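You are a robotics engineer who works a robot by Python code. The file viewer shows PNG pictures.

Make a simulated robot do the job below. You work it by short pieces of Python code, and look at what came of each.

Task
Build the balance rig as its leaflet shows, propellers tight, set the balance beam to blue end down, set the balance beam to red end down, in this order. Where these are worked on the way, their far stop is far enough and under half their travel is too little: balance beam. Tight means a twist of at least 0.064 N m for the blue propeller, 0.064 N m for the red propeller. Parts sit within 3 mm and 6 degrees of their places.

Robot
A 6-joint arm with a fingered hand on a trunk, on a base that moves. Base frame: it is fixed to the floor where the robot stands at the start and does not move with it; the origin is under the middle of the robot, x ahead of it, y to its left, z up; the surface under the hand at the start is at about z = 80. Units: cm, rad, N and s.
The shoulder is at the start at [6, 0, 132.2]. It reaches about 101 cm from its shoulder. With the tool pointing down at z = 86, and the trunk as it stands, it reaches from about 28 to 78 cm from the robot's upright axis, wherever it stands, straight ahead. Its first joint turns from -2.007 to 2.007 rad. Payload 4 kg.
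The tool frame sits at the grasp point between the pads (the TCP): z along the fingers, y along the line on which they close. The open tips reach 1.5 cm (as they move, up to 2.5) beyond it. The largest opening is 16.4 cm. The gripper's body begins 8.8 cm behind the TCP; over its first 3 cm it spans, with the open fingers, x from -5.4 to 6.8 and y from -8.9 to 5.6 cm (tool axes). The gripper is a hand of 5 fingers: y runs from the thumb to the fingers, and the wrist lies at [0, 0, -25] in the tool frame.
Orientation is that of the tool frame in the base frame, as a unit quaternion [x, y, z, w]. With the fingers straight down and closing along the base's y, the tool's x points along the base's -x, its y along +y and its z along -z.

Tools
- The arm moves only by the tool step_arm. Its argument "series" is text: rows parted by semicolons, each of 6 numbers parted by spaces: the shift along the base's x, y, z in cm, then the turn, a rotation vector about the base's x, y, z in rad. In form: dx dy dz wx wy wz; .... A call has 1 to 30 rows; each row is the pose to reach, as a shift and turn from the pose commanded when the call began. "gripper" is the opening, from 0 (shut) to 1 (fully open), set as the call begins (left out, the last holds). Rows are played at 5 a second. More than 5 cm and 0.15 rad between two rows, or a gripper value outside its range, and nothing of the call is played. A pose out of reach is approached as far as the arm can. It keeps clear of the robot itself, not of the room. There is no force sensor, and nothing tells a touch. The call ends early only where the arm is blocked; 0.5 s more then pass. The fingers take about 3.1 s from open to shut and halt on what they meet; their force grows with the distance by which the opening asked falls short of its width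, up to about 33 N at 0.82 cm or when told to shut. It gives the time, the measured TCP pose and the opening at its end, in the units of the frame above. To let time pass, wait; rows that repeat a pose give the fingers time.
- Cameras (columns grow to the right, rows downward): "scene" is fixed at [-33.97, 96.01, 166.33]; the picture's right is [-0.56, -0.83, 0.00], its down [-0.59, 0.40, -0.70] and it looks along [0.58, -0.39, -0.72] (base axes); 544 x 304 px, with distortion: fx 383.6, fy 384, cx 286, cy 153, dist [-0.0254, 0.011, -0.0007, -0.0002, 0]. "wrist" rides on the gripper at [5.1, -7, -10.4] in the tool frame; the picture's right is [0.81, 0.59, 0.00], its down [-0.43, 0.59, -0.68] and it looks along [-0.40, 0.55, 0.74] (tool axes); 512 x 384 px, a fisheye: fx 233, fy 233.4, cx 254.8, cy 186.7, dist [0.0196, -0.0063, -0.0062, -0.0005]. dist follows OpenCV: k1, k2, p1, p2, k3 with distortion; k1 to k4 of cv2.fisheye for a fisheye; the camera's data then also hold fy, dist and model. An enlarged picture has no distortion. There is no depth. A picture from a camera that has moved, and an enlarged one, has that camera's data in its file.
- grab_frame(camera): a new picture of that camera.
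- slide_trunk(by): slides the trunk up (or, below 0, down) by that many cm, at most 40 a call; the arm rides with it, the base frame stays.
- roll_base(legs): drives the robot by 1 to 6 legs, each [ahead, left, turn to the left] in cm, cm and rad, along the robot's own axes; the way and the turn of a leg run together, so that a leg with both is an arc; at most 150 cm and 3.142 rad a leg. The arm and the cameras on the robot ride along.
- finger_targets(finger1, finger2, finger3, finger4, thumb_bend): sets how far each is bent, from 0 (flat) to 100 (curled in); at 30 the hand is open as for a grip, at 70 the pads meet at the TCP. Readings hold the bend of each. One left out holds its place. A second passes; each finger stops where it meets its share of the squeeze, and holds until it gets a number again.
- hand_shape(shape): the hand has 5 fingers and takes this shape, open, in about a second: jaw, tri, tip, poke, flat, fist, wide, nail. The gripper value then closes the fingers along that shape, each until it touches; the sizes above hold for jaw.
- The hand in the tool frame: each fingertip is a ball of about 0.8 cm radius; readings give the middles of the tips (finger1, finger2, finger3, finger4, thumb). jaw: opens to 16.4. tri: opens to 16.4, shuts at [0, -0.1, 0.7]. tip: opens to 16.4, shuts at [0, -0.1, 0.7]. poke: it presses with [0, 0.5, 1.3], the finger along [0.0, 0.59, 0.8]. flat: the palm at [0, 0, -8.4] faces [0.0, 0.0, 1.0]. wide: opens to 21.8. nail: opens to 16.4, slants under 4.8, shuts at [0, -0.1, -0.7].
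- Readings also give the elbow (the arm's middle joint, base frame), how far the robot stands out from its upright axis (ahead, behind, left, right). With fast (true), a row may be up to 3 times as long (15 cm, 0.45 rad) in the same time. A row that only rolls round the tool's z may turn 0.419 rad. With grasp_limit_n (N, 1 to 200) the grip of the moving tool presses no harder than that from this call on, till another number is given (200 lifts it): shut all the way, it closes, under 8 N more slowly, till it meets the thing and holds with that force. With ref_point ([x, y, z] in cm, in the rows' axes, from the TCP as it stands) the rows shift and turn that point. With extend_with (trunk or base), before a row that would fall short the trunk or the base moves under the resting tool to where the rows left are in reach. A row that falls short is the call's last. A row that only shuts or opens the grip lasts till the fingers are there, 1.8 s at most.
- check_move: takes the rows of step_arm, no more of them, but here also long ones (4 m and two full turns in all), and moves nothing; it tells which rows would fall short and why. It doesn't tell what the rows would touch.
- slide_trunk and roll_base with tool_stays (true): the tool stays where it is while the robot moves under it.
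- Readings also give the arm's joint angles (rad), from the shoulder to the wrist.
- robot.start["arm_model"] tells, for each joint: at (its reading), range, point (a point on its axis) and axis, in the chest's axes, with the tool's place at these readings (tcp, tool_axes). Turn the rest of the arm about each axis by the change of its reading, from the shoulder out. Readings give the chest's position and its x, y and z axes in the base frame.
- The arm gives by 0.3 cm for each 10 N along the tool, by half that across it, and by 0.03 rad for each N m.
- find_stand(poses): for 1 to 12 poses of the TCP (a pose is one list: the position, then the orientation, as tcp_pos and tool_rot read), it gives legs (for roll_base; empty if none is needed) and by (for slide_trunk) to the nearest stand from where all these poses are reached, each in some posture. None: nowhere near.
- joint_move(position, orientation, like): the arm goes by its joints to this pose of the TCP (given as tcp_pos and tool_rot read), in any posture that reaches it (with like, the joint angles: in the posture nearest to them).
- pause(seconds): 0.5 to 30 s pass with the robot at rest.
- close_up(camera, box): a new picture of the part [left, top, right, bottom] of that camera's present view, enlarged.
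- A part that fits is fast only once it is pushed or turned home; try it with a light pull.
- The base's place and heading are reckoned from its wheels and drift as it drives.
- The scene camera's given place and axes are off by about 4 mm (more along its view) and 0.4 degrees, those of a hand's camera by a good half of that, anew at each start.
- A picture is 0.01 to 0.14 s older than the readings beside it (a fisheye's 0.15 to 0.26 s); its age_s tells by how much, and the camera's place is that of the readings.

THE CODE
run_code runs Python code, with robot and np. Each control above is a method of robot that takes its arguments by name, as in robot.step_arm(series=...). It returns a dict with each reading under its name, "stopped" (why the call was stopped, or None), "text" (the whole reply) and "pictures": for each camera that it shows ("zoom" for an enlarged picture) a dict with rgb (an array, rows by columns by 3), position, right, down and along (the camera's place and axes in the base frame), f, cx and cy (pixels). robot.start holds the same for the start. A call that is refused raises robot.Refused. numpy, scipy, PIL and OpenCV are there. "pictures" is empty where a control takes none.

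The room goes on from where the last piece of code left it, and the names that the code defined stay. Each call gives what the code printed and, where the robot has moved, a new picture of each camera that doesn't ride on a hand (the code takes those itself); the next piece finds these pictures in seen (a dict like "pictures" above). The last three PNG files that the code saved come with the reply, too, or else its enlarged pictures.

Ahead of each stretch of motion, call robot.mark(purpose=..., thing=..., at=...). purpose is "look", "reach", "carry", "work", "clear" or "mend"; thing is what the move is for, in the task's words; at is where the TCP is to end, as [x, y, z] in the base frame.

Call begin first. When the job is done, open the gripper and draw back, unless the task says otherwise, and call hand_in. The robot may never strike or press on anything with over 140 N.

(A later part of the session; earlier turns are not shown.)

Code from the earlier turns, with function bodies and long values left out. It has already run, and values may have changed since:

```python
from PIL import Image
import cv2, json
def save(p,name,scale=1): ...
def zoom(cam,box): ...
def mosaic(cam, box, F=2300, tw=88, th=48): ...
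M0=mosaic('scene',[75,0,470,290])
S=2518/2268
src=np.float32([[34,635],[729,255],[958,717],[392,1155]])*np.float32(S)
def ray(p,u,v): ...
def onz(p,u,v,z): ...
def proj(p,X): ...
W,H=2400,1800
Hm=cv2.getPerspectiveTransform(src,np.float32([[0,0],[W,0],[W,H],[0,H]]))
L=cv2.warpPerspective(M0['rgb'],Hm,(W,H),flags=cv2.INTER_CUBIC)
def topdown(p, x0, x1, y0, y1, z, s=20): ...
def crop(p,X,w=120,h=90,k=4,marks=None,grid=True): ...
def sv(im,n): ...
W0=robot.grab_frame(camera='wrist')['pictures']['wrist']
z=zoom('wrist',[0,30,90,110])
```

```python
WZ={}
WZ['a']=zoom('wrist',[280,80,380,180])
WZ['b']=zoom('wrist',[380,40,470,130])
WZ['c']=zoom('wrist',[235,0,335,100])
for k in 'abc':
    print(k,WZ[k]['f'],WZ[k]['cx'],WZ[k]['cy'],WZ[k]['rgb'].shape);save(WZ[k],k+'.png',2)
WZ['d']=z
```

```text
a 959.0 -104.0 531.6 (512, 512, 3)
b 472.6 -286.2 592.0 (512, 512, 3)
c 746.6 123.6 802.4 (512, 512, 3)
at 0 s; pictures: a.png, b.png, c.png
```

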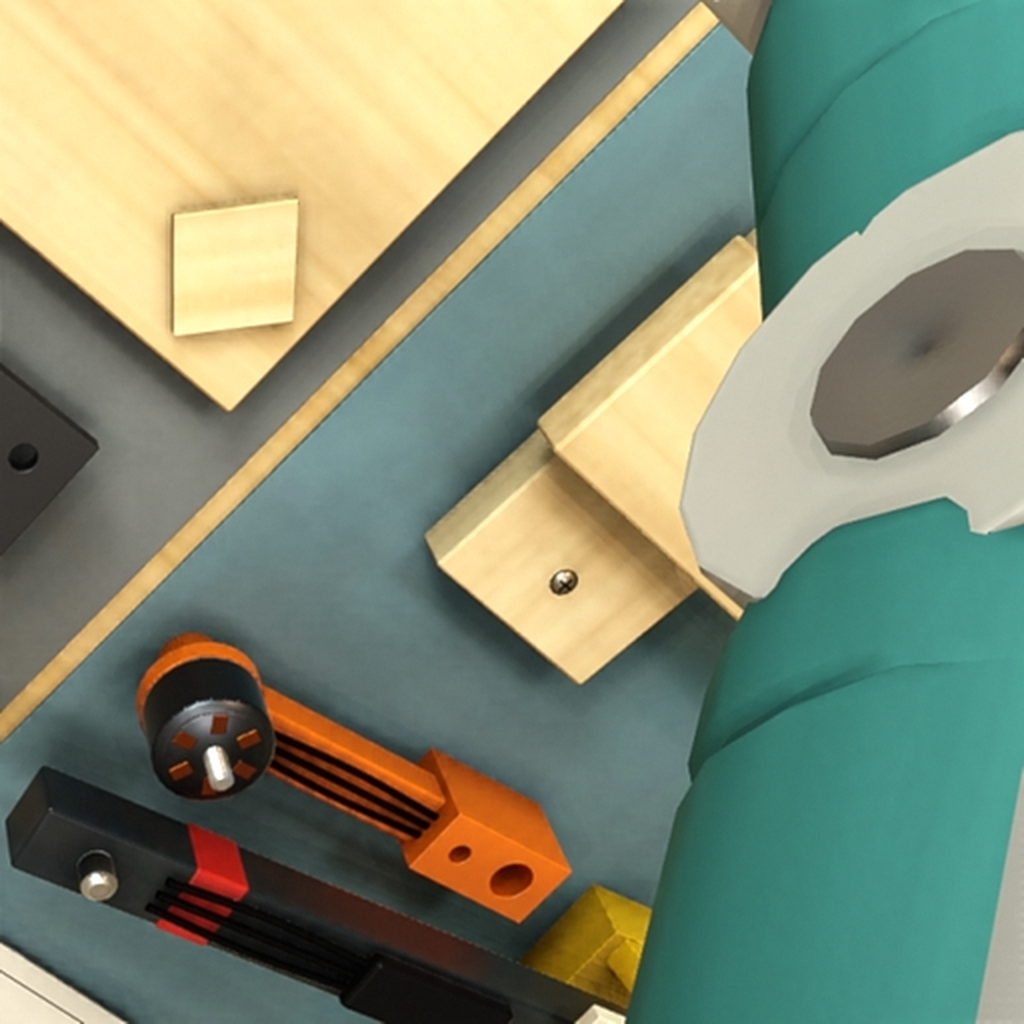

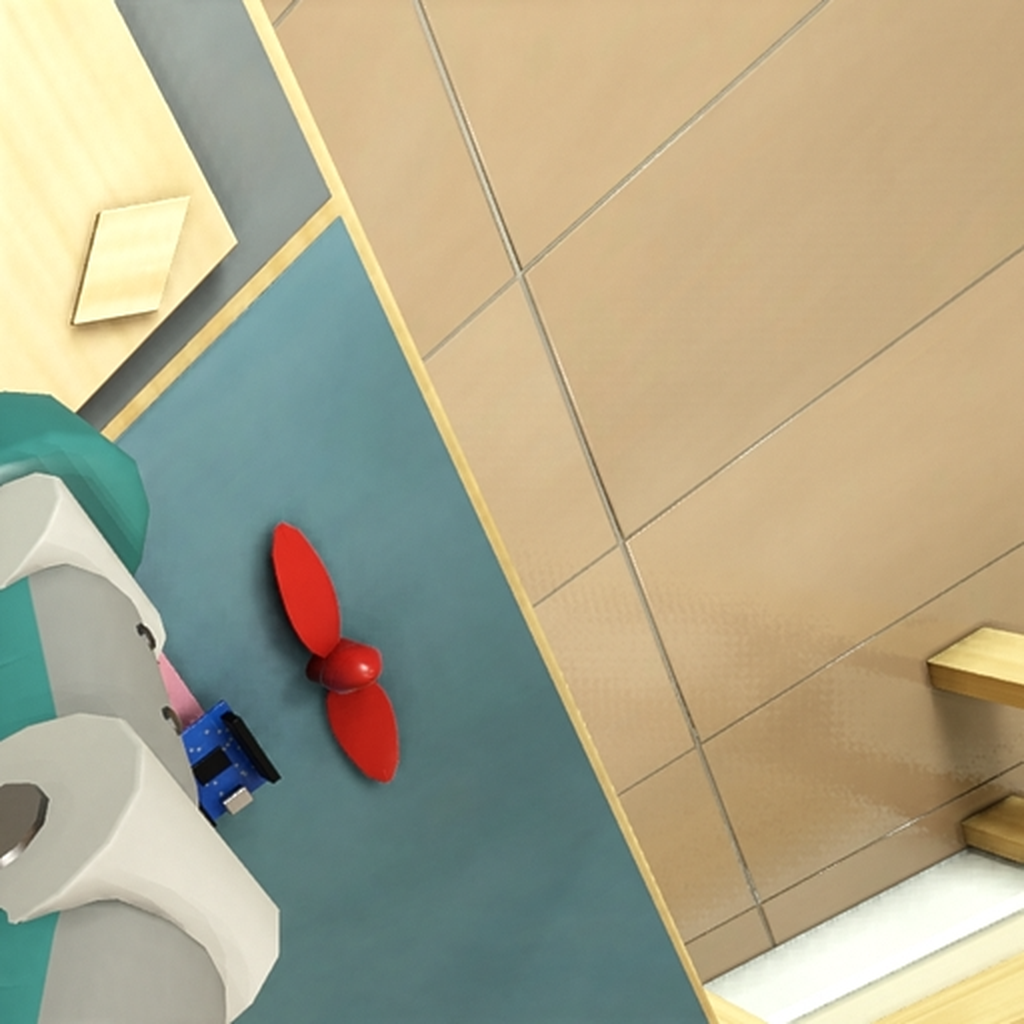

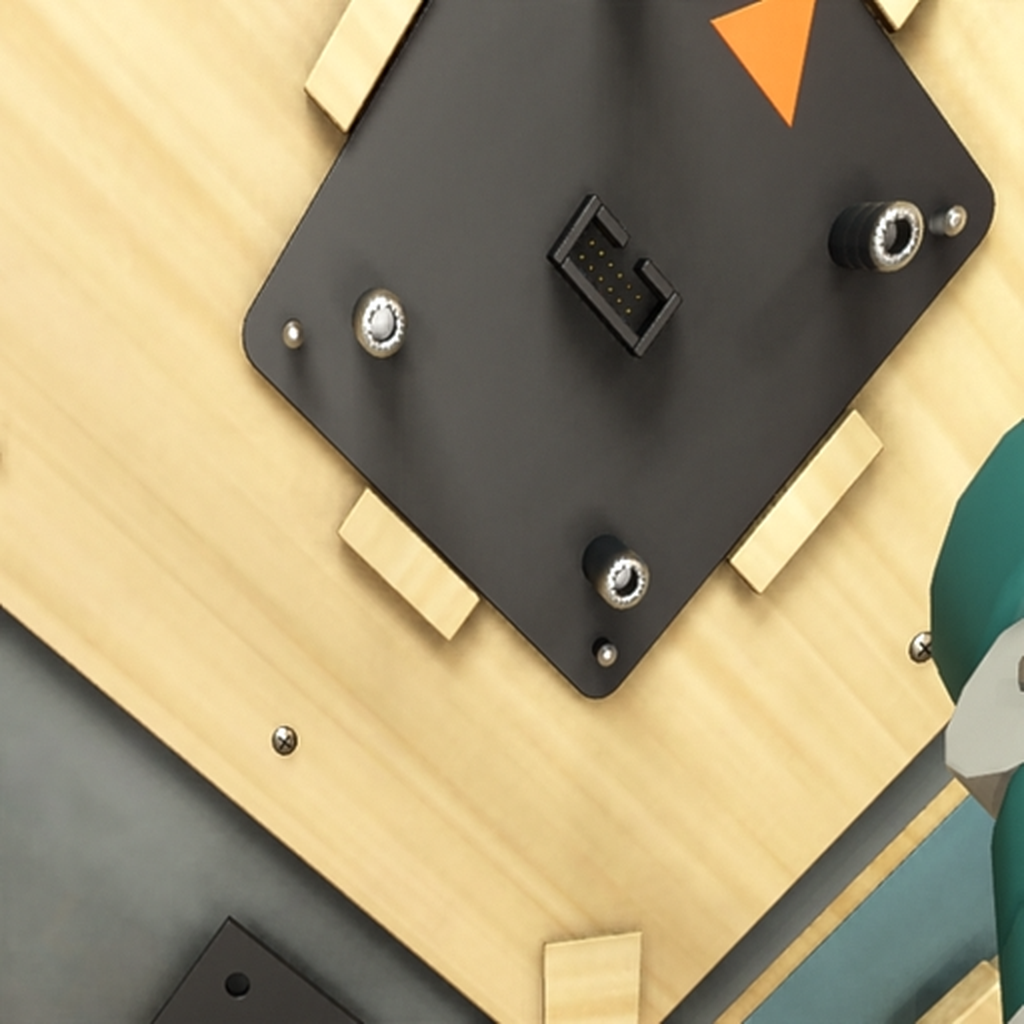

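```python
from scipy.optimize import least_squares
from scipy.spatial.transform import Rotation as Rot
np.set_printoptions(precision=3,suppress=True,linewidth=160)
def tri(obs):
    A=np.zeros((3,3));b=np.zeros(3)
    for p,u,v in obs:
        d=ray(p,u,v);P=np.eye(3)-np.outer(d,d);A+=P;b+=P@np.array(p['position'])
    X=np.linalg.solve(A,b)
    res=[np.linalg.norm(np.cross(X-np.array(p['position']),ray(p,u,v))) for p,u,v in obs]
    return X,np.array(res)
def patch(p,X,r=1.2,s=40):
    g=np.arange(-int(r*s),int(r*s)+1)/s
    Yg,Xg=np.meshgrid(-g,-g)
    uv=proj(p,np.stack([X[0]+Xg,X[1]+Yg,np.full_like(Xg,X[2])],-1)).astype(np.float32)
    return cv2.remap(p['rgb'],uv[...,0],uv[...,1],cv2.INTER_CUBIC)
def feat(im,sg=2.0):
    g=np.log(im.astype(np.float32)+20)
    return cv2.GaussianBlur(g,(0,0),sg)-cv2.GaussianBlur(g,(0,0),sg*5)
def match(pa,Xa,pb,Xb,r=0.8,sr=0.5,s=40):
    # where in pb (as a point on the plane z=Xb[2]) the patch of pa about Xa lies
    A=feat(patch(pa,Xa,r+sr,s));B=feat(patch(pb,Xb,r+sr,s));n=int(sr*s)
    A=A[n:-n,n:-n]
    c=cv2.matchTemplate(B,A,cv2.TM_CCOEFF_NORMED)
    i,j=np.unravel_index(c.argmax(),c.shape);di=dj=0
    if 0<i<c.shape[0]-1 and 0<j<c.shape[1]-1:
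        di=0.5*(c[i-1,j]-c[i+1,j])/(c[i-1,j]-2*c[i,j]+c[i+1,j]);dj=0.5*(c[i,j-1]-c[i,j+1])/(c[i,j-1]-2*c[i,j]+c[i,j+1])
    return np.array([Xb[0]-(i+di-n)/s,Xb[1]-(j+dj-n)/s,Xb[2]]),c.max()
cl={'footRB':('a',564,582,1111,860),'jigBL':('a',229,411,1175,777),'oh1':('a',460,853,999,828),'oh2':('a',511,879,985,846),'bp1':('a',23,457,1166,716),
'mat':('b',341,217,1527,1016),'jigFL':('b',237,243,1512,962),'jsB':('c',284,741,1313,684),'tr1':('c',711,21,1510,764),'tr2':('c',791,127,1490,783),'bp2':('c',237,985,1229,661),
'gs':('d',358,172,1686,438),'op1':('d',370,449,1521,360),'op2':('d',233,364,1546,337),'op3':('d',74,210,1577,324),'post1':('d',219,733,1562/S,263/S),'post2':('d',262,829,1509/S,248/S)}
OBS={};tiles=[]
for n,(k,u,v,su,sv_) in cl.items():
    w=WZ[k];u=(u-.5)/2;v=(v-.5)/2;su*=S;sv_*=S
    X,res=tri([(w,u,v),(M0,su,sv_)])
    Xa=onz(w,u,v,X[2]);Xb=onz(M0,su,sv_,X[2])
    Xb2,c=match(w,Xa,M0,Xb)
    OBS[n]=[(w,u,v),(M0,*proj(M0,Xb2))]
    print(n,X,res,Xb2-Xb,round(float(c),2))
    a=patch(w,Xa);b=patch(M0,Xb2)
    for q in (a,b): cv2.drawMarker(q,(48,48),(0,255,0),cv2.MARKER_CROSS,7,1)
    tiles.append(np.vstack([a,b]))
def sheet(tiles,n=9,k=1):
    tiles=list(tiles)
    while len(tiles)%n: tiles.append(np.zeros_like(tiles[0]))
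    im=np.vstack([np.hstack(tiles[i:i+n]) for i in range(0,len(tiles),n)])
    return cv2.resize(im,None,fx=k,fy=k,interpolation=cv2.INTER_CUBIC)
sv(sheet(tiles,9,1.6),'a.png')
```

```text
footRB [33.88  52.29  81.286] [0.149 0.149] [-0.024  0.059  0.   ] 0.73
jigBL [38.053 44.963 80.467] [0.163 0.163] [ 0.186 -0.109  0.   ] 0.84
oh1 [38.507 56.803 82.529] [0.165 0.165] [ 0.008 -0.011  0.   ] 0.88
oh2 [37.793 58.2   82.529] [0.12 0.12] [0.083 0.022 0.   ] 0.93
bp1 [41.924 42.92  81.358] [0.195 0.195] [ 0.089 -0.092  0.   ] 0.48
mat [12.799 39.613 80.082] [0.085 0.085] [-0.073  0.028  0.   ] 0.74
jigFL [15.689 38.234 80.826] [0.107 0.107] [-0.065 -0.055  0.   ] 0.61
jsB [39.778 33.273 80.724] [0.222 0.222] [ 0.107 -0.041  0.   ] 0.71
tr1 [27.223 28.377 81.26 ] [0.094 0.094] [0.103 0.134 0.   ] 0.6
tr2 [26.624 30.445 81.303] [0.103 0.103] [0.031 0.122 0.   ] 0.88
bp2 [43.747 36.842 81.45 ] [0.249 0.249] [-0.013 -0.014  0.   ] 0.54
gs [52.888 -9.397 74.245] [2.472 2.472] [0.119 0.059 0.   ] 0.83
op1 [57.754  0.575 82.638] [0.294 0.294] [0.079 0.008 0.   ] 0.97
op2 [58.795 -2.485 82.933] [0.121 0.121] [0.23  0.302 0.   ] 0.96
op3 [58.375 -5.228 83.334] [0.241 0.241] [0.045 0.021 0.   ] 0.96
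post1 [71.658  0.115 85.498] [0.462 0.462] [0.006 0.112 0.   ] 0.92
post2 [76.717  0.63  84.299] [0.521 0.521] [-0.06  -0.099  0.   ] 0.96
at 0 s; pictures: a.png
```

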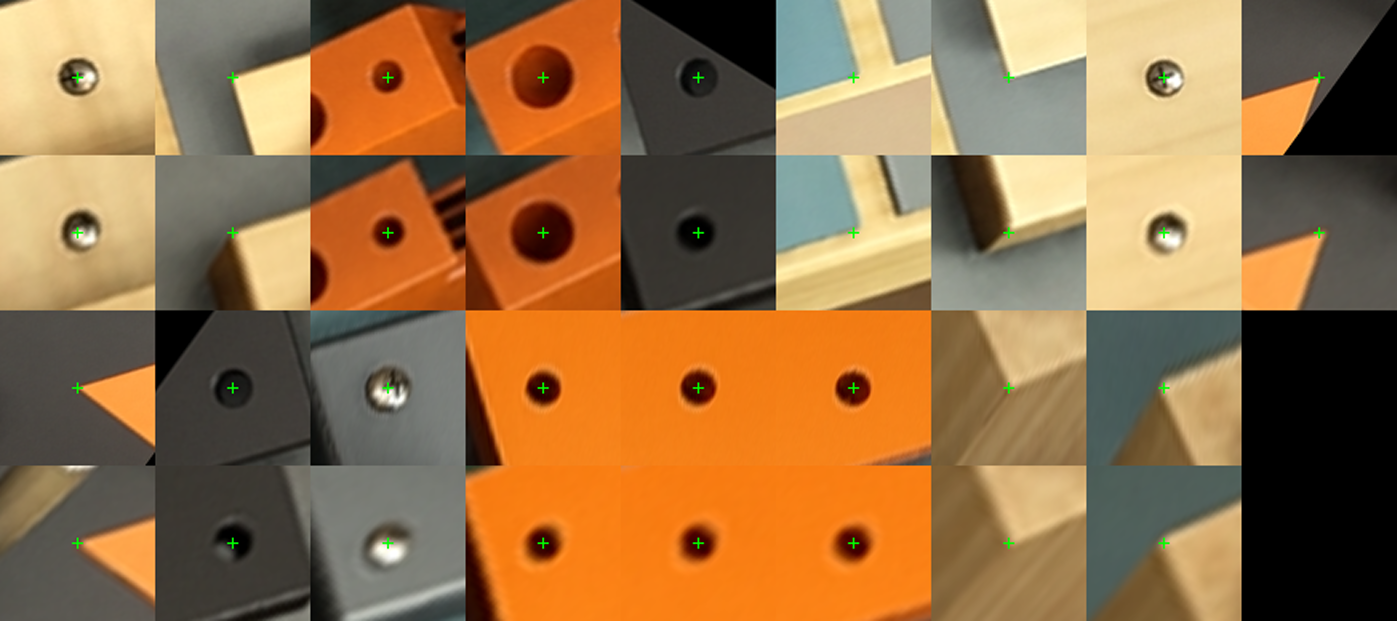

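```python
WZ['e']=zoom('wrist',[405,160,465,220])
WZ['f']=zoom('wrist',[90,0,220,110])
WZ['g']=zoom('wrist',[300,0,410,70])
for k,n in zip('efg','abc'):
    print(k,WZ[k]['f'],WZ[k]['cx'],WZ[k]['cy'],WZ[k]['rgb'].shape);save(WZ[k],n+'.png',2)
```

```text
e 994.3 -741.5 235.8 (512, 512, 3)
f 494.5 588.9 673.6 (512, 512, 3)
g 592.3 -126.8 802.6 (512, 512, 3)
at 0 s; pictures: a.png, b.png, c.png
```

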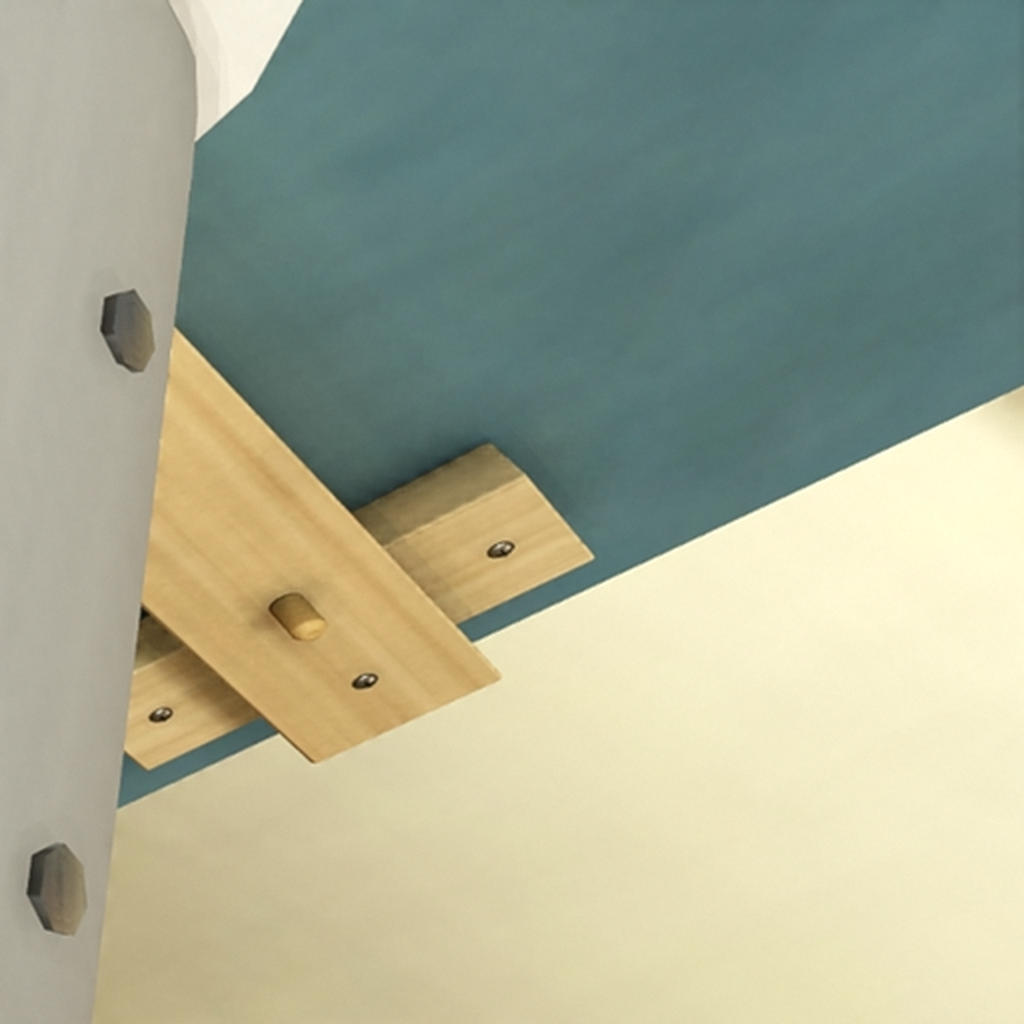

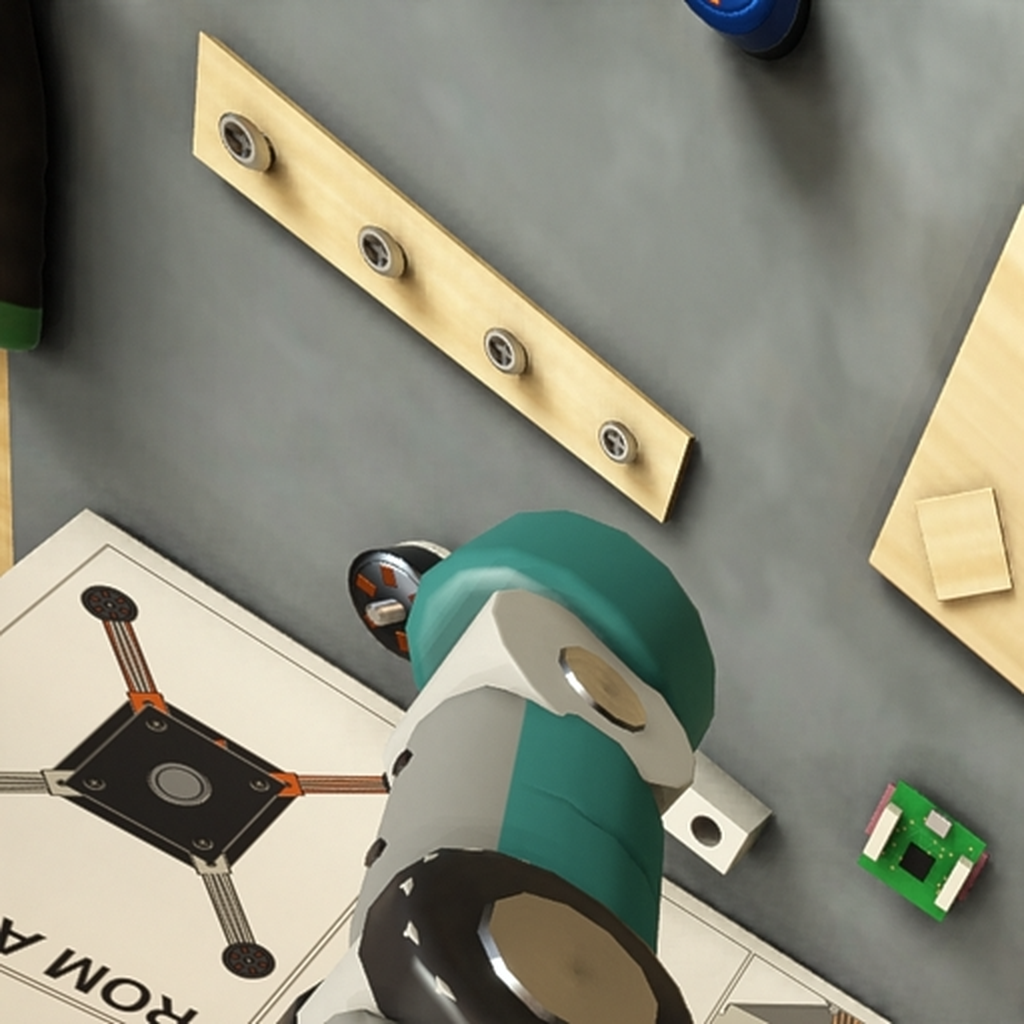

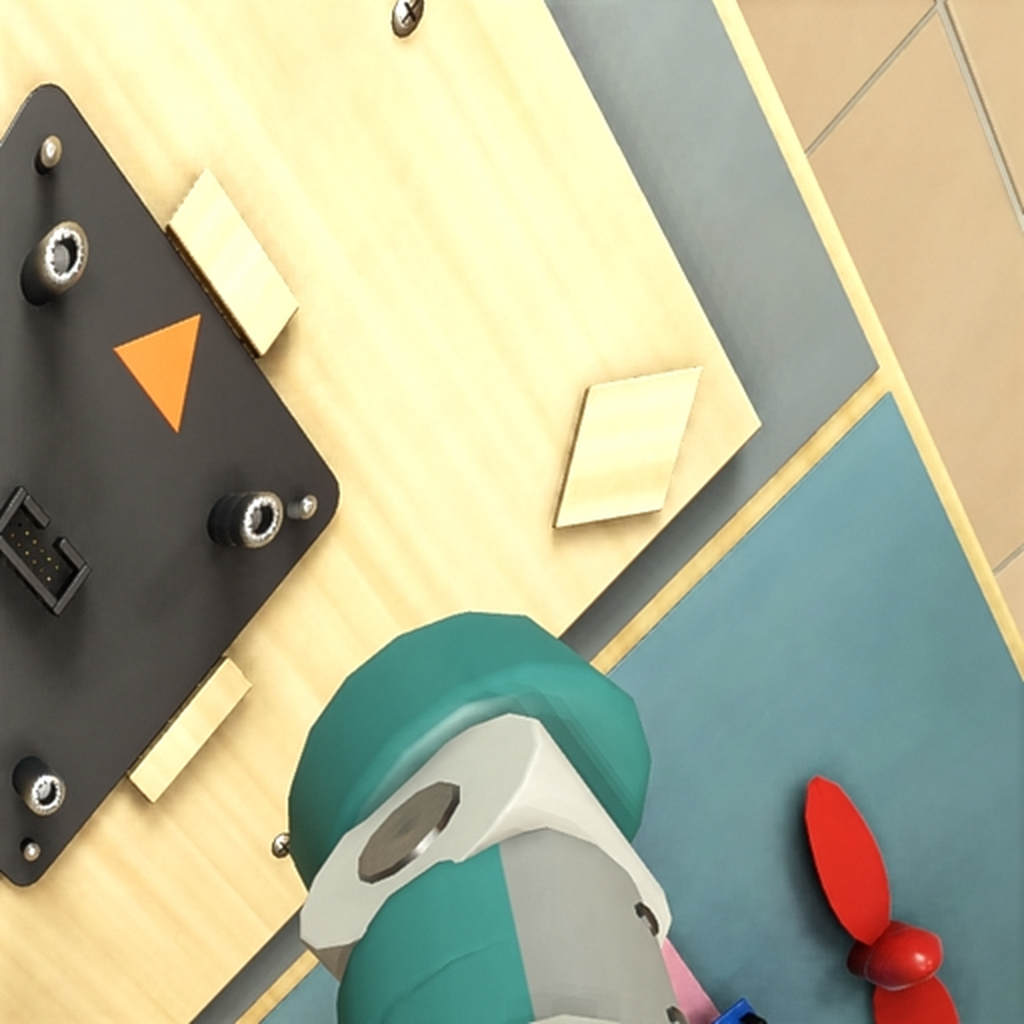

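```python
VIEWS={}   # id -> dict(kind,pos,R,stand)
LM={}      # name -> X
OB=[]      # (view id, name, unit ray in camera axes, sigma rad)
CAL={'scene':np.zeros(6),'he':np.zeros(6),'stand':{0:np.zeros(3)},'view':{}}
def camR(p):
    R=np.stack([p['right'],p['down'],p['along']],1).astype(float);U,_,Vt=np.linalg.svd(R);return U@Vt
def addview(i,p,kind,stand=0):
    VIEWS[i]=dict(kind=kind,pos=np.array(p['position'],float),R=camR(p),stand=stand)
def Rz(a): return Rot.from_rotvec([0,0,a]).as_matrix()
def pose(i,C=None):
    C=C or CAL;v=VIEWS[i]
    if v['kind']=='scene':
        c=C['scene'];return v['pos']+v['R']@c[:3],v['R']@Rot.from_rotvec(c[3:]).as_matrix()
    c=C['he'];n=C['view'].get(i,np.zeros(6));s=C['stand'][v['stand']]
    pos=v['pos']+v['R']@c[:3]+n[:3];R=Rot.from_rotvec(n[3:]).as_matrix()@v['R']@Rot.from_rotvec(c[3:]).as_matrix()
    return Rz(s[2])@pos+np.array([s[0],s[1],0]),Rz(s[2])@R
def fix(p,i):
    q=dict(p);pos,R=pose(i);q.update(position=pos,right=R[:,0],down=R[:,1],along=R[:,2],vid=i);return q
def addob(p,name,u,v,sig=0.04):
    d=np.array([(u-p['cx'])/p['f'],(v-p['cy'])/p['f'],1]);d/=np.linalg.norm(d)
    global OB
    OB=[o for o in OB if not(o[0]==p['vid'] and o[1]==name)]
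    OB.append((p['vid'],name,d,sig))
def blob(p,X,r=0.7,s=50,thr=0.33):
    im=cv2.GaussianBlur(patch(p,X,r,s).astype(np.float32),(0,0),1);n=im.shape[0]//2
    yy,xx=np.mgrid[-n:n+1,-n:n+1];rr=np.hypot(xx,yy)
    bg=np.median(im[(rr>0.85*n)&(rr<n)],0)
    d=np.linalg.norm(im-bg,axis=2)/np.linalg.norm(bg)
    m=((d>thr)&(rr<0.92*n)).astype(np.uint8)
    m=cv2.morphologyEx(m,cv2.MORPH_CLOSE,np.ones((7,7),np.uint8))
    cs,_=cv2.findContours(m,cv2.RETR_EXTERNAL,cv2.CHAIN_APPROX_NONE)
    if not cs: return None
    c=cv2.convexHull(max(cs,key=len));(cx,cy),rad=cv2.minEnclosingCircle(c);mm=cv2.moments(c)
    if mm['m00']<20: return None
    cx=(cx+mm['m10']/mm['m00'])/2;cy=(cy+mm['m01']/mm['m00'])/2
    return np.array([X[0]-(cy-n)/s,X[1]-(cx-n)/s,X[2]])
EQZ=[]
def BA(verbose=True):
    names=sorted({o[1] for o in OB if sum(q[1]==o[1] for q in OB)>=2})
    obs=[o for o in OB if o[1] in names]
    wv=[i for i in VIEWS if VIEWS[i]['kind']=='wrist' and any(o[0]==i for o in obs)]
    st=[s for s in CAL['stand'] if s!=0]
    x0=np.concatenate([CAL['scene'],CAL['he']]+[CAL['stand'][s] for s in st]+[CAL['view'].get(i,np.zeros(6)) for i in wv]+[LM[n] for n in names])
    def un(x):
        C={'scene':x[:6],'he':x[6:12],'stand':{0:np.zeros(3)},'view':{}};k=12
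        for s in st: C['stand'][s]=x[k:k+3];k+=3
        for i in wv: C['view'][i]=x[k:k+6];k+=6
        return C,x[k:].reshape(-1,3)
    vi=list(VIEWS);oi=np.array([vi.index(o[0]) for o in obs]);li=np.array([names.index(o[1]) for o in obs]);D=np.array([o[2] for o in obs]);sg=np.array([o[3] for o in obs])
    def f(x,raw=False):
        C,L=un(x);P=[pose(i,C) for i in vi];pos=np.array([p[0] for p in P])[oi];R=np.array([p[1] for p in P])[oi]
        e=np.cross(L[li]-pos,np.einsum('nij,nj->ni',R,D))
        if raw: return np.linalg.norm(e,axis=1)
        e=e/sg[:,None];nn=np.linalg.norm(e,axis=1,keepdims=True);e=e/np.sqrt(np.sqrt(1+(nn/2)**2))
        r=[e.ravel(),C['scene']/[.4,.4,.7,.005,.005,.005],C['he']/[.2,.2,.2,.003,.003,.003]]
        r+=[C['stand'][s]/[3,3,.05] for s in st]+[C['view'][i]/[.05,.05,.05,.002,.002,.002] for i in wv]
        for g in EQZ:
            z=np.array([L[names.index(n),2] for n in g if n in names])
            if len(z)>1: r.append((z-z.mean())/0.02)
        return np.concatenate(r)
    s=least_squares(f,x0,x_scale='jac',max_nfev=30)
    C,L=un(s.x);CAL.update(C)
    for n,X in zip(names,L): LM[n]=X.copy()
    e=f(s.x,True)
    if verbose:
        print('scene',C['scene'][:3],C['scene'][3:]*1000,'he',C['he'][:3],C['he'][3:]*1000,'stands',C['stand'])
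        for i in wv[-4:]: print(' view',i,C['view'][i][:3],C['view'][i][3:]*1000)
        print('rms',np.sqrt((e**2).mean()),'worst',[(obs[k][0],obs[k][1],round(float(e[k]),2)) for k in np.argsort(-e)[:5]])
addview('S',M0,'scene');addview('w0',WZ['a'],'wrist')
Ms=fix(M0,'S')
cl={'footRB':('a',564,582,1111,860,1),'jigBL':('a',229,411,1175,777,0),'oh1':('a',460,853,999,828,1),'oh2':('a',511,879,985,846,1),'bp1':('a',23,457,1166,716,1),
'jigFL':('b',237,243,1512,962,0),'jsB':('c',284,741,1313,684,1),'tr2':('c',791,127,1490,783,2),'bp2':('c',237,985,1229,661,1),
'gs':('d',358,172,1603,408,1),'op1':('d',370,449,1521,360,1),'op2':('d',233,364,1546,337,1),'op3':('d',74,210,1577,324,1),'post1':('d',219,733,1562/S,263/S,2),'post2':('d',262,829,1509/S,248/S,2),
'footLF':('e',500,549,703,1443,1),'railL':('e',365,681,625,1380,1),'footLB':('e',161,714,576,1336,1),'jigBR':('f',870,561,1398,581,0),'wa':('f',706,831,1290,493,1),'jsF':('g',407,15,1595,827,1)}
tiles=[]
for n,(k,u,v,su,sv_,mode) in cl.items():
    w=fix(WZ[k],'w0');u=(u-.5)/2;v=(v-.5)/2;su*=S;sv_*=S
    X,res=tri([(w,u,v),(Ms,su,sv_)])
    Xa=onz(w,u,v,X[2]);Xb=onz(Ms,su,sv_,X[2])
    if mode==1:
        r=0.8 if n in('oh2','wa') else 0.6
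        a=blob(w,Xa,r);b=blob(Ms,Xb,r)
        if a is not None: Xa=a
        if b is not None: Xb=b
    elif mode==2: Xb,_=match(w,Xa,Ms,Xb)
    LM[n]=X;sg=0.03 if mode==1 else 0.08
    addob(w,n,*proj(w,Xa),sg);addob(Ms,n,*proj(Ms,Xb),sg)
    a=patch(w,Xa);b=patch(Ms,Xb)
    for q in (a,b): cv2.drawMarker(q,(48,48),(0,255,0),cv2.MARKER_CROSS,7,1)
    tiles.append(np.vstack([a,b]))
EQZ=[['footRB','footLF','footLB'],['jsB','jsF'],['jigBL','jigFL','jigBR'],['op1','op2','op3'],['bp1','bp2'],['oh1','oh2'],['post1','post2']]
BA()
for n in LM: print(n,LM[n])
sv(sheet(tiles,11,1.5),'a.png')
```

```text
scene [ 0.021 -0.218 -0.205] [-3.701  1.767  4.652] he [ 0.028 -0.031  0.04 ] [-1.431 -1.191 -3.333] stands {0: array([0., 0., 0.])}
 view w0 [-0.001  0.001 -0.003] [-0.304 -1.5    0.733]
rms 0.028040962710991803 worst [('S', 'jigBL', 0.08), ('S', 'jigBR', 0.07), ('w0', 'jigBR', 0.07), ('S', 'jigFL', 0.06), ('w0', 'jigFL', 0.05)]
footRB [33.861 52.235 81.059]
jigBL [38.001 44.881 80.348]
oh1 [38.479 56.716 82.402]
oh2 [37.787 58.154 82.4  ]
bp1 [41.907 42.837 81.244]
jigFL [15.586 38.142 80.353]
jsB [39.758 33.163 80.505]
tr2 [26.586 30.36  80.793]
bp2 [43.724 36.746 81.248]
gs [51.837 -2.674 80.284]
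op1 [58.827 -0.803 81.054]
op2 [60.242 -4.107 81.052]
op3 [60.054 -7.505 81.052]
post1 [72.156 -0.462 84.854]
post2 [75.731  1.064 84.854]
footLF [14.47  87.215 81.061]
railL [18.453 88.924 82.46 ]
footLB [22.71  89.678 81.056]
jigBR [44.671 22.391 80.351]
wa [54.215 24.279 82.367]
jsF [20.533 27.341 80.507]
at 0 s; pictures: a.png
```

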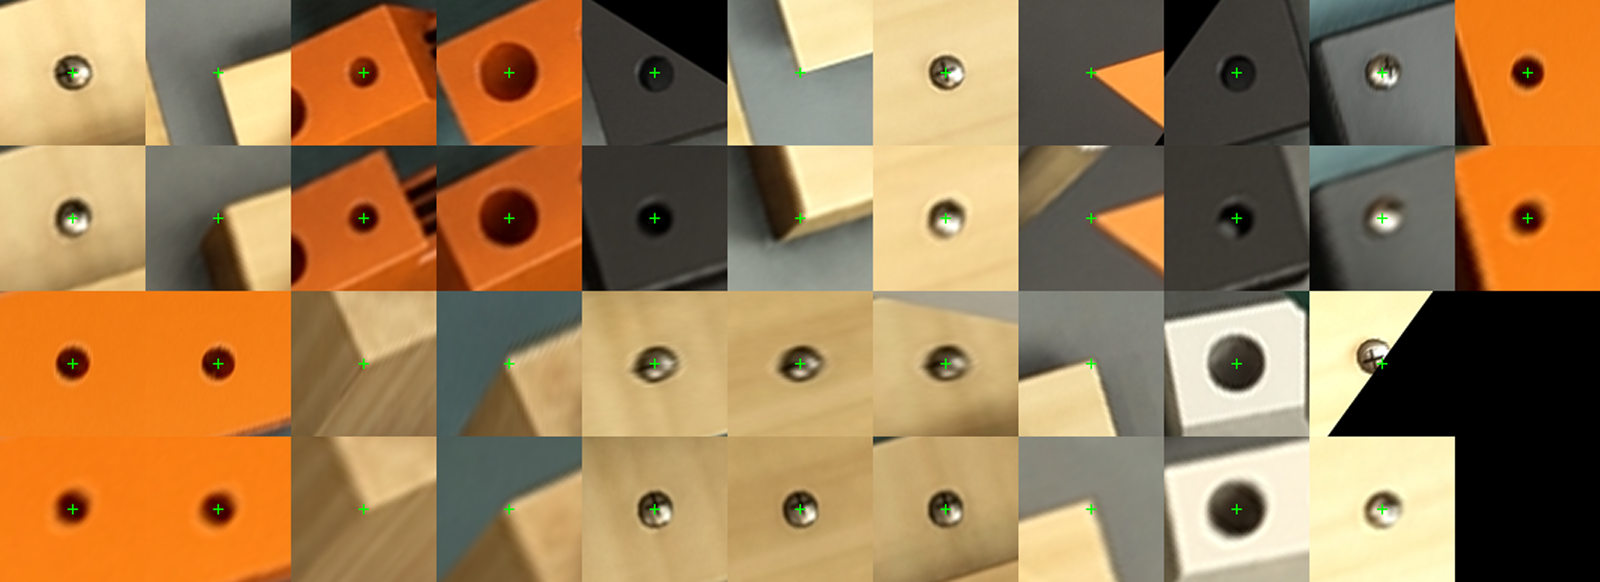

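```python
OB=[o for o in OB if not(o[1] in('jigBL','jigFL','jigBR') or (o[1]=='jsF' and o[0]=='w0'))]
BA()
Ms=fix(M0,'S')
print({n:LM[n] for n in ['footRB','footLF','footLB','railL','post1','post2']})
from scipy.ndimage import map_coordinates
def cyl_edges(p,c,r,h,ax=(0,0,1),parts='tsb',rr=0.0):
    c=np.asarray(c,float);ax=np.asarray(ax,float);ax=ax/np.linalg.norm(ax)
    v=np.array(p['position'])-c;v-=ax*(v@ax);D=np.linalg.norm(v);e1=v/D;e2=np.cross(ax,e1);a0=np.arccos(min(r/D,1))
    E=[]
    cir=lambda a,z,R=r: c+ax*z+R*(np.outer(np.cos(a),e1)+np.outer(np.sin(a),e2))
    if 't' in parts: E.append(cir(np.linspace(a0+.1,2*np.pi-a0-.1,24),h))
    if 'T' in parts: E.append(cir(np.linspace(-a0+.1,a0-.1,24),h))
    if 'b' in parts: E.append(cir(np.linspace(-a0+.1,a0-.1,24),0))
    if 's' in parts:
        for s in(1,-1): E.append(cir(np.array([s*a0]),0)+np.outer(np.linspace(.1*h,.88*h,12),ax))
    return E
def show(p,X,E,w=60,h=60,k=5,col=(0,255,0),grid=False):
    im=crop(p,X,w,h,k,grid=grid);c=proj(p,X);x0=int(round(c[0]-w));y0=int(round(c[1]-h))
    for e in E:
        q=(proj(p,e)-[x0,y0])*k+(k-1)/2
        for a in q: cv2.circle(im,(int(a[0]*16),int(a[1]*16)),16,col,-1,cv2.LINE_AA,4)
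    return im
def edgefit(views,model,x0,srs=(6,3,2),prior=None,minq=2.0,verbose=False):
    # model(p,x)-> list of 3D polylines; search along the normals for the strongest colour edge
    x=np.array(x0,float);ims=[cv2.GaussianBlur(p['rgb'].astype(np.float32),(0,0),1.0) for p in views]
    for sr in srs:
        T=[]
        for p,im in zip(views,ims):
            E=model(p,x)
            if not E: T.append(None);continue
            U=[proj(p,e) for e in E];N=[]
            for u in U:
                t=np.gradient(u,axis=0);t/=np.linalg.norm(t,axis=1,keepdims=True)+1e-9;N.append(np.stack([-t[:,1],t[:,0]],1))
            U=np.vstack(U);N=np.vstack(N)
            sc=p['f']/((np.vstack(E).mean(0)-p['position'])@p['along'])  # px per cm
            R=max(sr*sc/20,2.0);s=np.arange(-R-1,R+1.01,0.25)
            P=U[:,None]+N[:,None]*s[None,:,None]
            v=np.stack([map_coordinates(im[...,c],[P[...,1],P[...,0]],order=1,mode='nearest') for c in range(3)],-1)
            g=np.linalg.norm(v[:,8:]-v[:,:-8],axis=2)/2;ss=s[4:-4]
            gw=g*np.exp(-(ss/R)**2*0.7);j=gw.argmax(1)
            for _ in range(8):
                jl=np.clip(j-1,0,len(ss)-1);jr=np.clip(j+1,0,len(ss)-1);ar=np.arange(len(j))
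                j=np.where(g[ar,jl]>g[ar,j],jl,np.where(g[ar,jr]>g[ar,j],jr,j))
            q=g[ar,j]
            ok=(q>minq)&(j>0)&(j<len(ss)-1)&(U[:,0]>3)&(U[:,1]>3)&(U[:,0]<im.shape[1]-4)&(U[:,1]<im.shape[0]-4)
            if 'mask' in p:
                ok&=p['mask'][np.clip(U[:,1].astype(int),0,im.shape[0]-1),np.clip(U[:,0].astype(int),0,im.shape[1]-1)]
            T.append((U+N*ss[j][:,None],N,ok*np.minimum(q/8,1)/sc/0.03))
        def f(y):
            r=[]
            for p,t in zip(views,T):
                if t is None: continue
                U=np.vstack([proj(p,e) for e in model(p,y)]);r.append(((U-t[0])*t[1]).sum(1)*t[2])
            r=np.concatenate(r);r=r/np.sqrt(np.sqrt(1+r**2))
            if prior is not None: r=np.concatenate([r,(y-np.array(x0))/np.array(prior)])
            return r
        s_=least_squares(f,x,x_scale='jac');x=s_.x
    if verbose: print('fit',x,'rms',np.sqrt((s_.fun**2).mean()).round(2))
    return x
ZT=LM['footRB'][2]-1.45;print(ZT)
ims=[]
BUMP={}
for n,uv in {'R':(1869,537),'L':(607,1153)}.items():
    X=onz(Ms,uv[0]*S,uv[1]*S,ZT)
    mod=lambda p,x: cyl_edges(p,[x[0],x[1],ZT],x[2],x[3])
    x=edgefit([Ms],mod,[X[0],X[1],1.45,3.0],verbose=True);BUMP[n]=x
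    ims.append(show(Ms,[x[0],x[1],ZT+1.5],mod(Ms,x)))
sv(np.hstack(ims),'a.png')
ZR=LM['railL'][2]-0.05;DOW={};ims=[]
for n,uv,r,h in [('L',(706,1304),.4,.9),('big',(911,1116),.5,1.2),('small',(946,1083),.35,1.2),('R',(1119,925),.4,.9)]:
    X=onz(Ms,uv[0]*S,uv[1]*S,ZR)
    mod=lambda p,x: cyl_edges(p,[x[0],x[1],ZR],x[2],x[3],parts='sb')
    x=edgefit([Ms],mod,[X[0],X[1],r,h],srs=(3,2,2),prior=[1,1,1,.001],verbose=True);DOW[n]=x
    ims.append(show(Ms,[x[0],x[1],ZR+.5],cyl_edges(Ms,[x[0],x[1],ZR],x[2],x[3]),25,25,8))
sv(np.hstack(ims),'b.png')
```

```text
scene [-0.047  0.002  0.039] [-1.945  3.136  3.975] he [ 0.001 -0.007 -0.01 ] [ 0.199 -0.568 -3.337] stands {0: array([0., 0., 0.])}
 view w0 [-0.001 -0.001  0.   ] [-0.77  -0.91   0.922]
rms 0.00749429226267845 worst [('w0', 'footLF', 0.02), ('S', 'footRB', 0.01), ('w0', 'footLB', 0.01), ('S', 'op2', 0.01), ('w0', 'op2', 0.01)]
{'footRB': array([33.785, 52.161, 81.069]), 'footLF': array([14.39 , 87.085, 81.077]), 'footLB': array([22.618, 89.535, 81.068]), 'railL': array([18.366, 88.79 , 82.474]), 'post1': array([72.009, -0.45 , 84.97 ]), 'post2': array([75.568,  1.078, 84.97 ])}
79.61922774782022
fit [30.725 -7.298  1.405  3.094] rms 0.68
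fit [32.379 83.743  1.392  2.475] rms 0.43
fit [19.802 84.     0.402  0.9  ] rms 0.44
fit [23.736 70.851  0.502  1.2  ] rms 0.38
fit [24.492 68.355  0.34   1.2  ] rms 0.38
fit [28.38  55.226  0.391  0.9  ] rms 0.25
at 0 s; pictures: a.png, b.png
```

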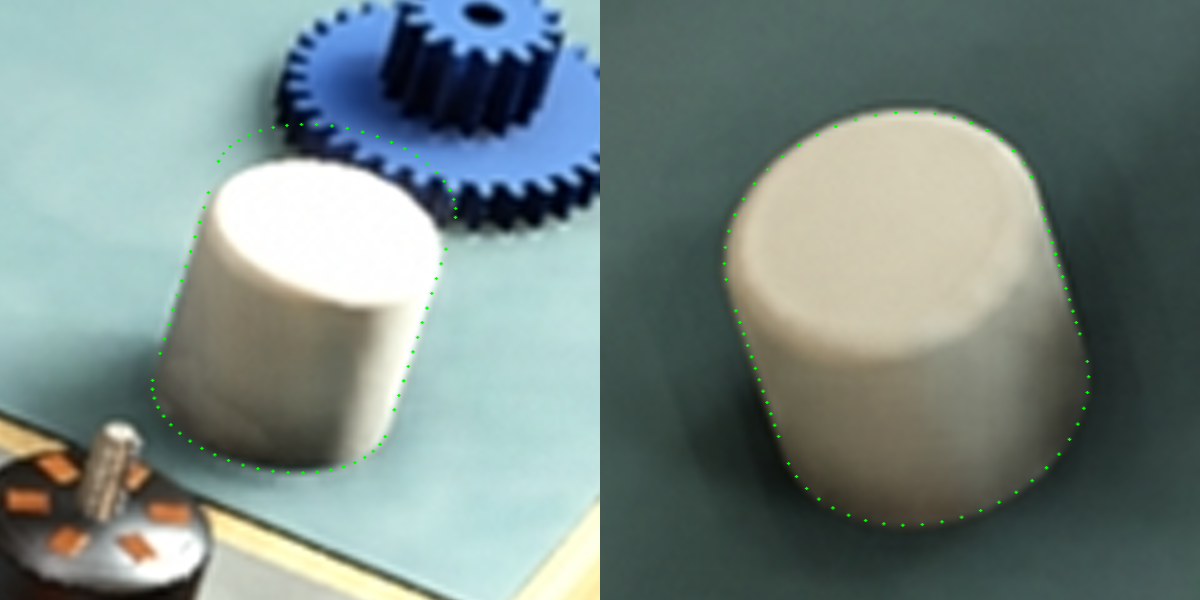

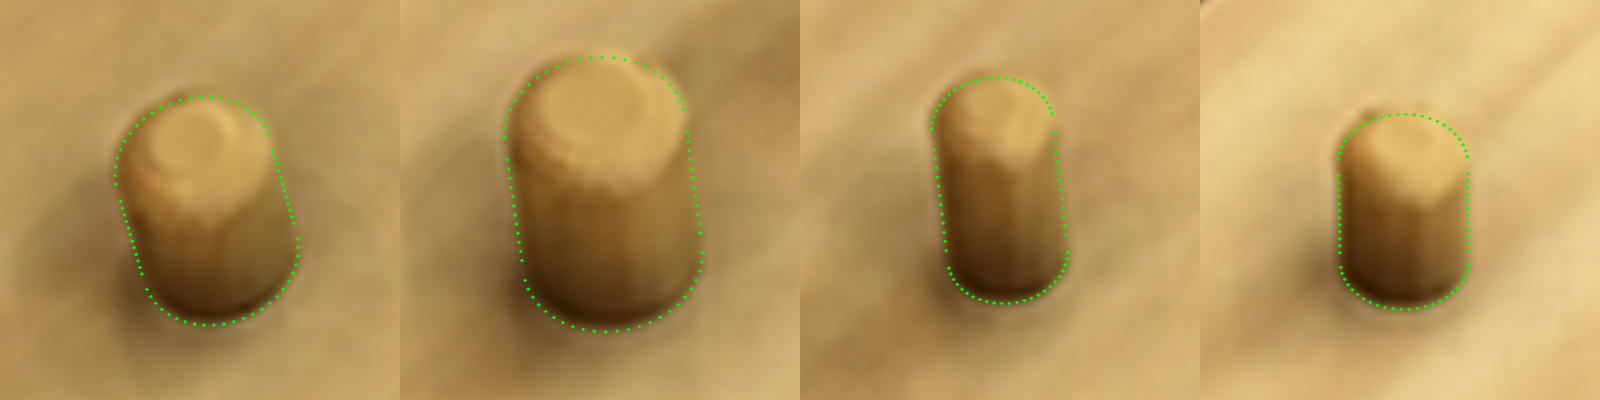

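```python
from scipy.interpolate import CubicSpline, PchipInterpolator
R0=Rot.from_quat([0,1,0,0])
CMD={'p':np.array(robot.start['tcp_pos']),'R':Rot.from_quat(robot.start['tool_rot'])}
ST={'stand':0,'last':robot.start}
def yaw(deg): return Rot.from_rotvec([0,0,np.radians(deg)])*R0
def brief(r):
    ST['last']=r
    e=np.array(r['tcp_pos'])-CMD['p'];er=(Rot.from_quat(r['tool_rot'])*CMD['R'].inv()).as_rotvec()
    print('t',r['time'],'tcp',r['tcp_pos'],'err',e,er*1000,'open',r['opening'],'stopped',r['stopped'])
    print('  q',r['joint angles'],'bend',r['bend'],'chest',r['chest position'])
def rows_for(way,v=4.0,w=0.11,nmin=3,rnd=3.0,ease=True):
    # way: list of (pos, Rot or None); flowing path with rounded corners
    P=[CMD['p']];Q=[CMD['R']]
    for p,R in way: P.append(np.array(p,float));Q.append(R if R is not None else Q[-1])
    pts=[];seg=[]
    for i in range(len(P)-1):
        dr=(Q[i+1]*Q[i].inv()).as_rotvec()
        L=max(np.linalg.norm(P[i+1]-P[i]),np.linalg.norm(dr)*v/w,1e-3);n=max(int(L/0.05),2)
        for t in np.arange(n)/n: pts.append(np.r_[P[i]+t*(P[i+1]-P[i]),(Rot.from_rotvec(dr*t)*Q[i]*Q[0].inv()).as_rotvec()])
    pts.append(np.r_[P[-1],(Q[-1]*Q[0].inv()).as_rotvec()]);pts=np.array(pts);N=len(pts)
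    k=int(rnd/0.05)
    if len(P)>2 and k>0:
        cs=np.vstack([np.zeros(6),np.cumsum(pts,0)]);i=np.arange(N);h=np.minimum(k,np.minimum(i,N-1-i))
        pts=(cs[i+h+1]-cs[i-h])/(2*h+1)[:,None]
    L=N*0.05
    n=max(nmin,int(np.ceil(L/v*(1.25 if ease else 1))))
    t=np.arange(1,n+1)/n
    if ease:
        a=0.2;s=np.where(t<a,t**2/(2*a),np.where(t>1-a,1-a-(1-t)**2/(2*a),t-a/2))/(1-a)
    else: s=t
    out=np.stack([np.interp(s*(N-1),np.arange(N),pts[:,j]) for j in range(6)],1);out[:,:3]-=P[0]
    return out,P[-1],Q[-1]
def fmt(rows): return '; '.join(' '.join(f'{a:.4f}' for a in r) for r in rows)
def go(way,grip=None,check=True,hold=0,kw=None,**k):
    rows,p,R=rows_for(way,**k)
    if hold: rows=np.vstack([rows]+[rows[-1:]]*hold)
    assert len(rows)<=30,len(rows)
    if check:
        c=robot.check_move(series=fmt(rows))
        if ST.get('v'): print(c['text'])
    a=dict(series=fmt(rows));a.update(kw or {})
    if grip is not None: a['gripper']=float(grip)
    r=robot.step_arm(**a);CMD['p']=p;CMD['R']=R;brief(r);return r
way=[([32,-4,92],yaw(0)),([30.73,-7.3,87],yaw(0))]
rows,_,_=rows_for(way);print(len(rows));print(robot.check_move(series=fmt(rows)))
```

```text
15
{'stopped': None, 'text': 'every row is in reach\nfingertips at the last pose, as now bent (base frame): [[22.1, -10.3, 86.4], [25.3, -0.2, 86.4], [35.9, -0.2, 86.4], [39.1, -10.3, 86.4], [30.6, -16.5, 86.4]]', 'every row is in reach': '', 'fingertips at the last pose, as now bent (base frame)': [[22.1, -10.3, 86.4], [25.3, -0.2, 86.4], [35.9, -0.2, 86.4], [39.1, -10.3, 86.4], [30.6, -16.5, 86.4]], 'pictures': {}}
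at 0 s; pictures: scene
```

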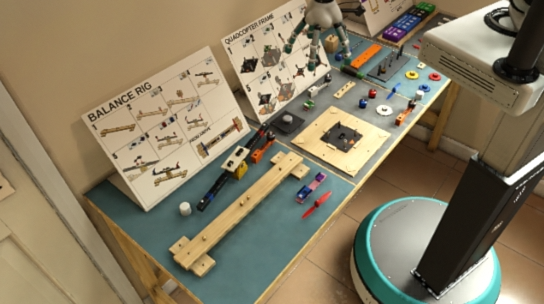

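```python
robot.mark(purpose='reach',thing='white bumper',at=[30.7,-7.3,82.0])
r=go(way,grip=0.32)
print(r['text'])
W=robot.grab_frame(camera='wrist')['pictures']['wrist'];save(W,'a.png',2)
```

```text
t 4.3 tcp [30.54, -7.61, 87.2] err [-0.19 -0.31  0.2 ] [-4.  2.  0.] open 5.23 stopped None
  q [0.298, 0.846, 0.0, 2.473, 0.005, -0.178, -1.874] bend [57.0, 57.0, 57.0, 57.0, 57.0] chest [0.21, -0.0, 132.14]
time: 4.3
tcp_pos: [30.54, -7.61, 87.2]
tool_rot: [0.0, 1.0, -0.002, -0.001]
opening: 5.23
shape: jaw
bend: [57.0, 57.0, 57.0, 57.0, 57.0]
fingertips: [[3.31, -1.04, 0.61], [2.05, 2.74, 0.62], [-1.98, 2.69, 0.74], [-3.14, -1.04, 0.72], [-0.03, -3.38, 0.72]]
joint angles: [0.298, 0.846, 0.0, 2.473, 0.005, -0.178, -1.874]
elbow: [33.65, -8.53, 152.69]
joints allow a turn about the tool's z of: [4.887, -1.222]
trunk travel left (down, up): [-85.0, 14.0]
robot x, y, heading: [-0.17, -0.44, 0.004]
stands out: [41.7, 30.8, 30.8, 30.8]
chest position: [0.21, -0.0, 132.14]
chest axes: [[1.0, 0.0, -0.0011], [0.0, 1.0, -0.0004], [0.0011, 0.0004, 1.0]]
at 4 s; pictures: scene, a.png
```

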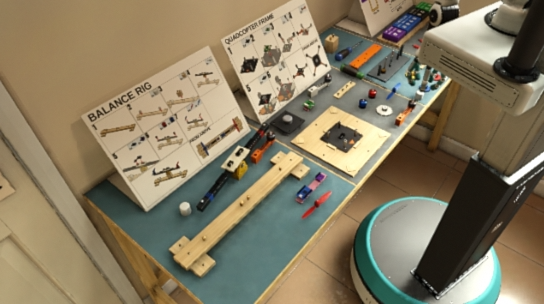

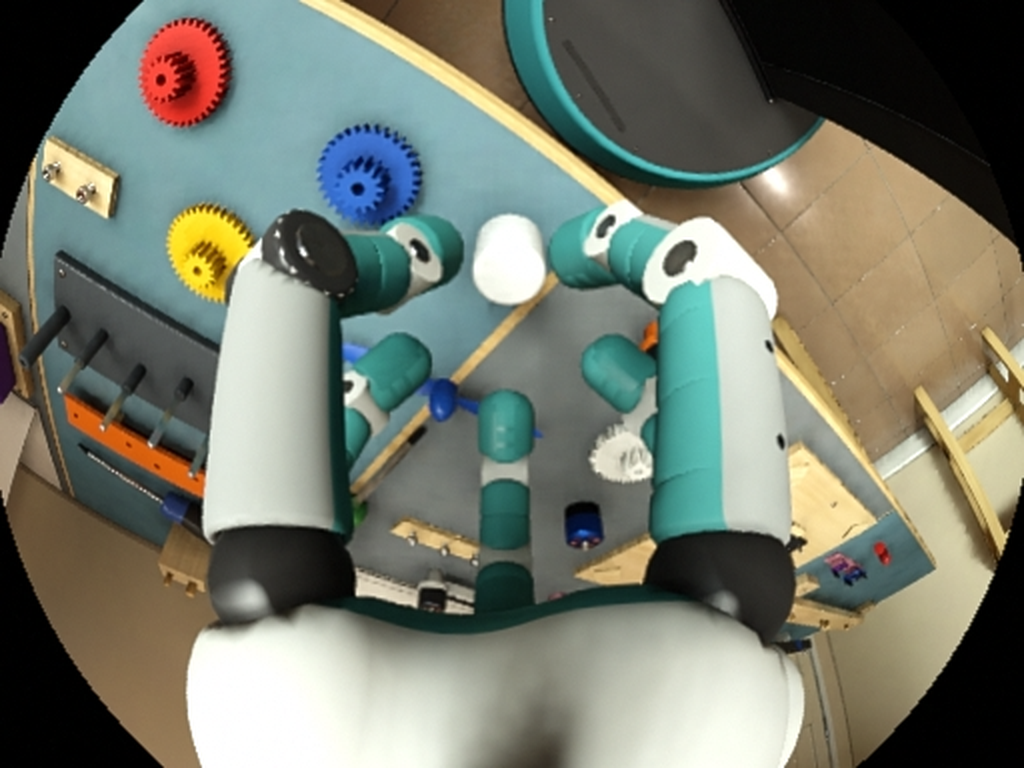

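```python
def fproj(Wp,X):
    v=np.asarray(X,float)-Wp['position'];x,y,z=v@Wp['right'],v@Wp['down'],v@Wp['along']
    r=np.hypot(x,y);th=np.arctan2(r,z);k=W0['dist'];td=th*(1+k[0]*th**2+k[1]*th**4+k[2]*th**6+k[3]*th**8)
    return np.array([254.8+233*td*x/r,186.7+233.4*td*y/r]),th
def wz(i,X,half=None,rad=None):
    pos,R=pose(i);Wp=dict(position=pos,right=R[:,0],down=R[:,1],along=R[:,2]);c,th=fproj(Wp,X)
    if half is None: half=max(233*rad/np.linalg.norm(np.asarray(X)-pos),30)
    if th>1.15 or not(0<c[0]<512 and 0<c[1]<384): return None
    b=[max(c[0]-half,0),max(c[1]-half,0),min(c[0]+half,512),min(c[1]+half,384)]
    try: return fix(zoom('wrist',[float(round(a)) for a in b]),i)
    except robot.Refused as e: print(e);return None
def newview(i):
    W=robot.grab_frame(camera='wrist')['pictures']['wrist'];addview(i,W,'wrist',ST['stand'])
    VIEWS[i].update(tcp=np.array(ST['last']['tcp_pos']),rot=Rot.from_quat(ST['last']['tool_rot']),cmd=CMD['p'].copy(),cmdR=CMD['R'],rgb=W['rgb'],tips=np.array(ST['last']['fingertips']));return W
newview('w1')
Z1={}
Z1['a']=fix(zoom('wrist',[50,0,220,160]),'w1')
Z1['b']=fix(zoom('wrist',[10,60,120,250]),'w1')
Z1['c']=fix(zoom('wrist',[270,200,420,310]),'w1')
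for k in 'abc': print(Z1[k]['f'],Z1[k]['rgb'].shape);save(Z1[k],k+'.png',2)
```

```text
252.3 (512, 512, 3)
195.9 (512, 512, 3)
569.8 (512, 512, 3)
at 4 s; pictures: a.png, b.png, c.png
```

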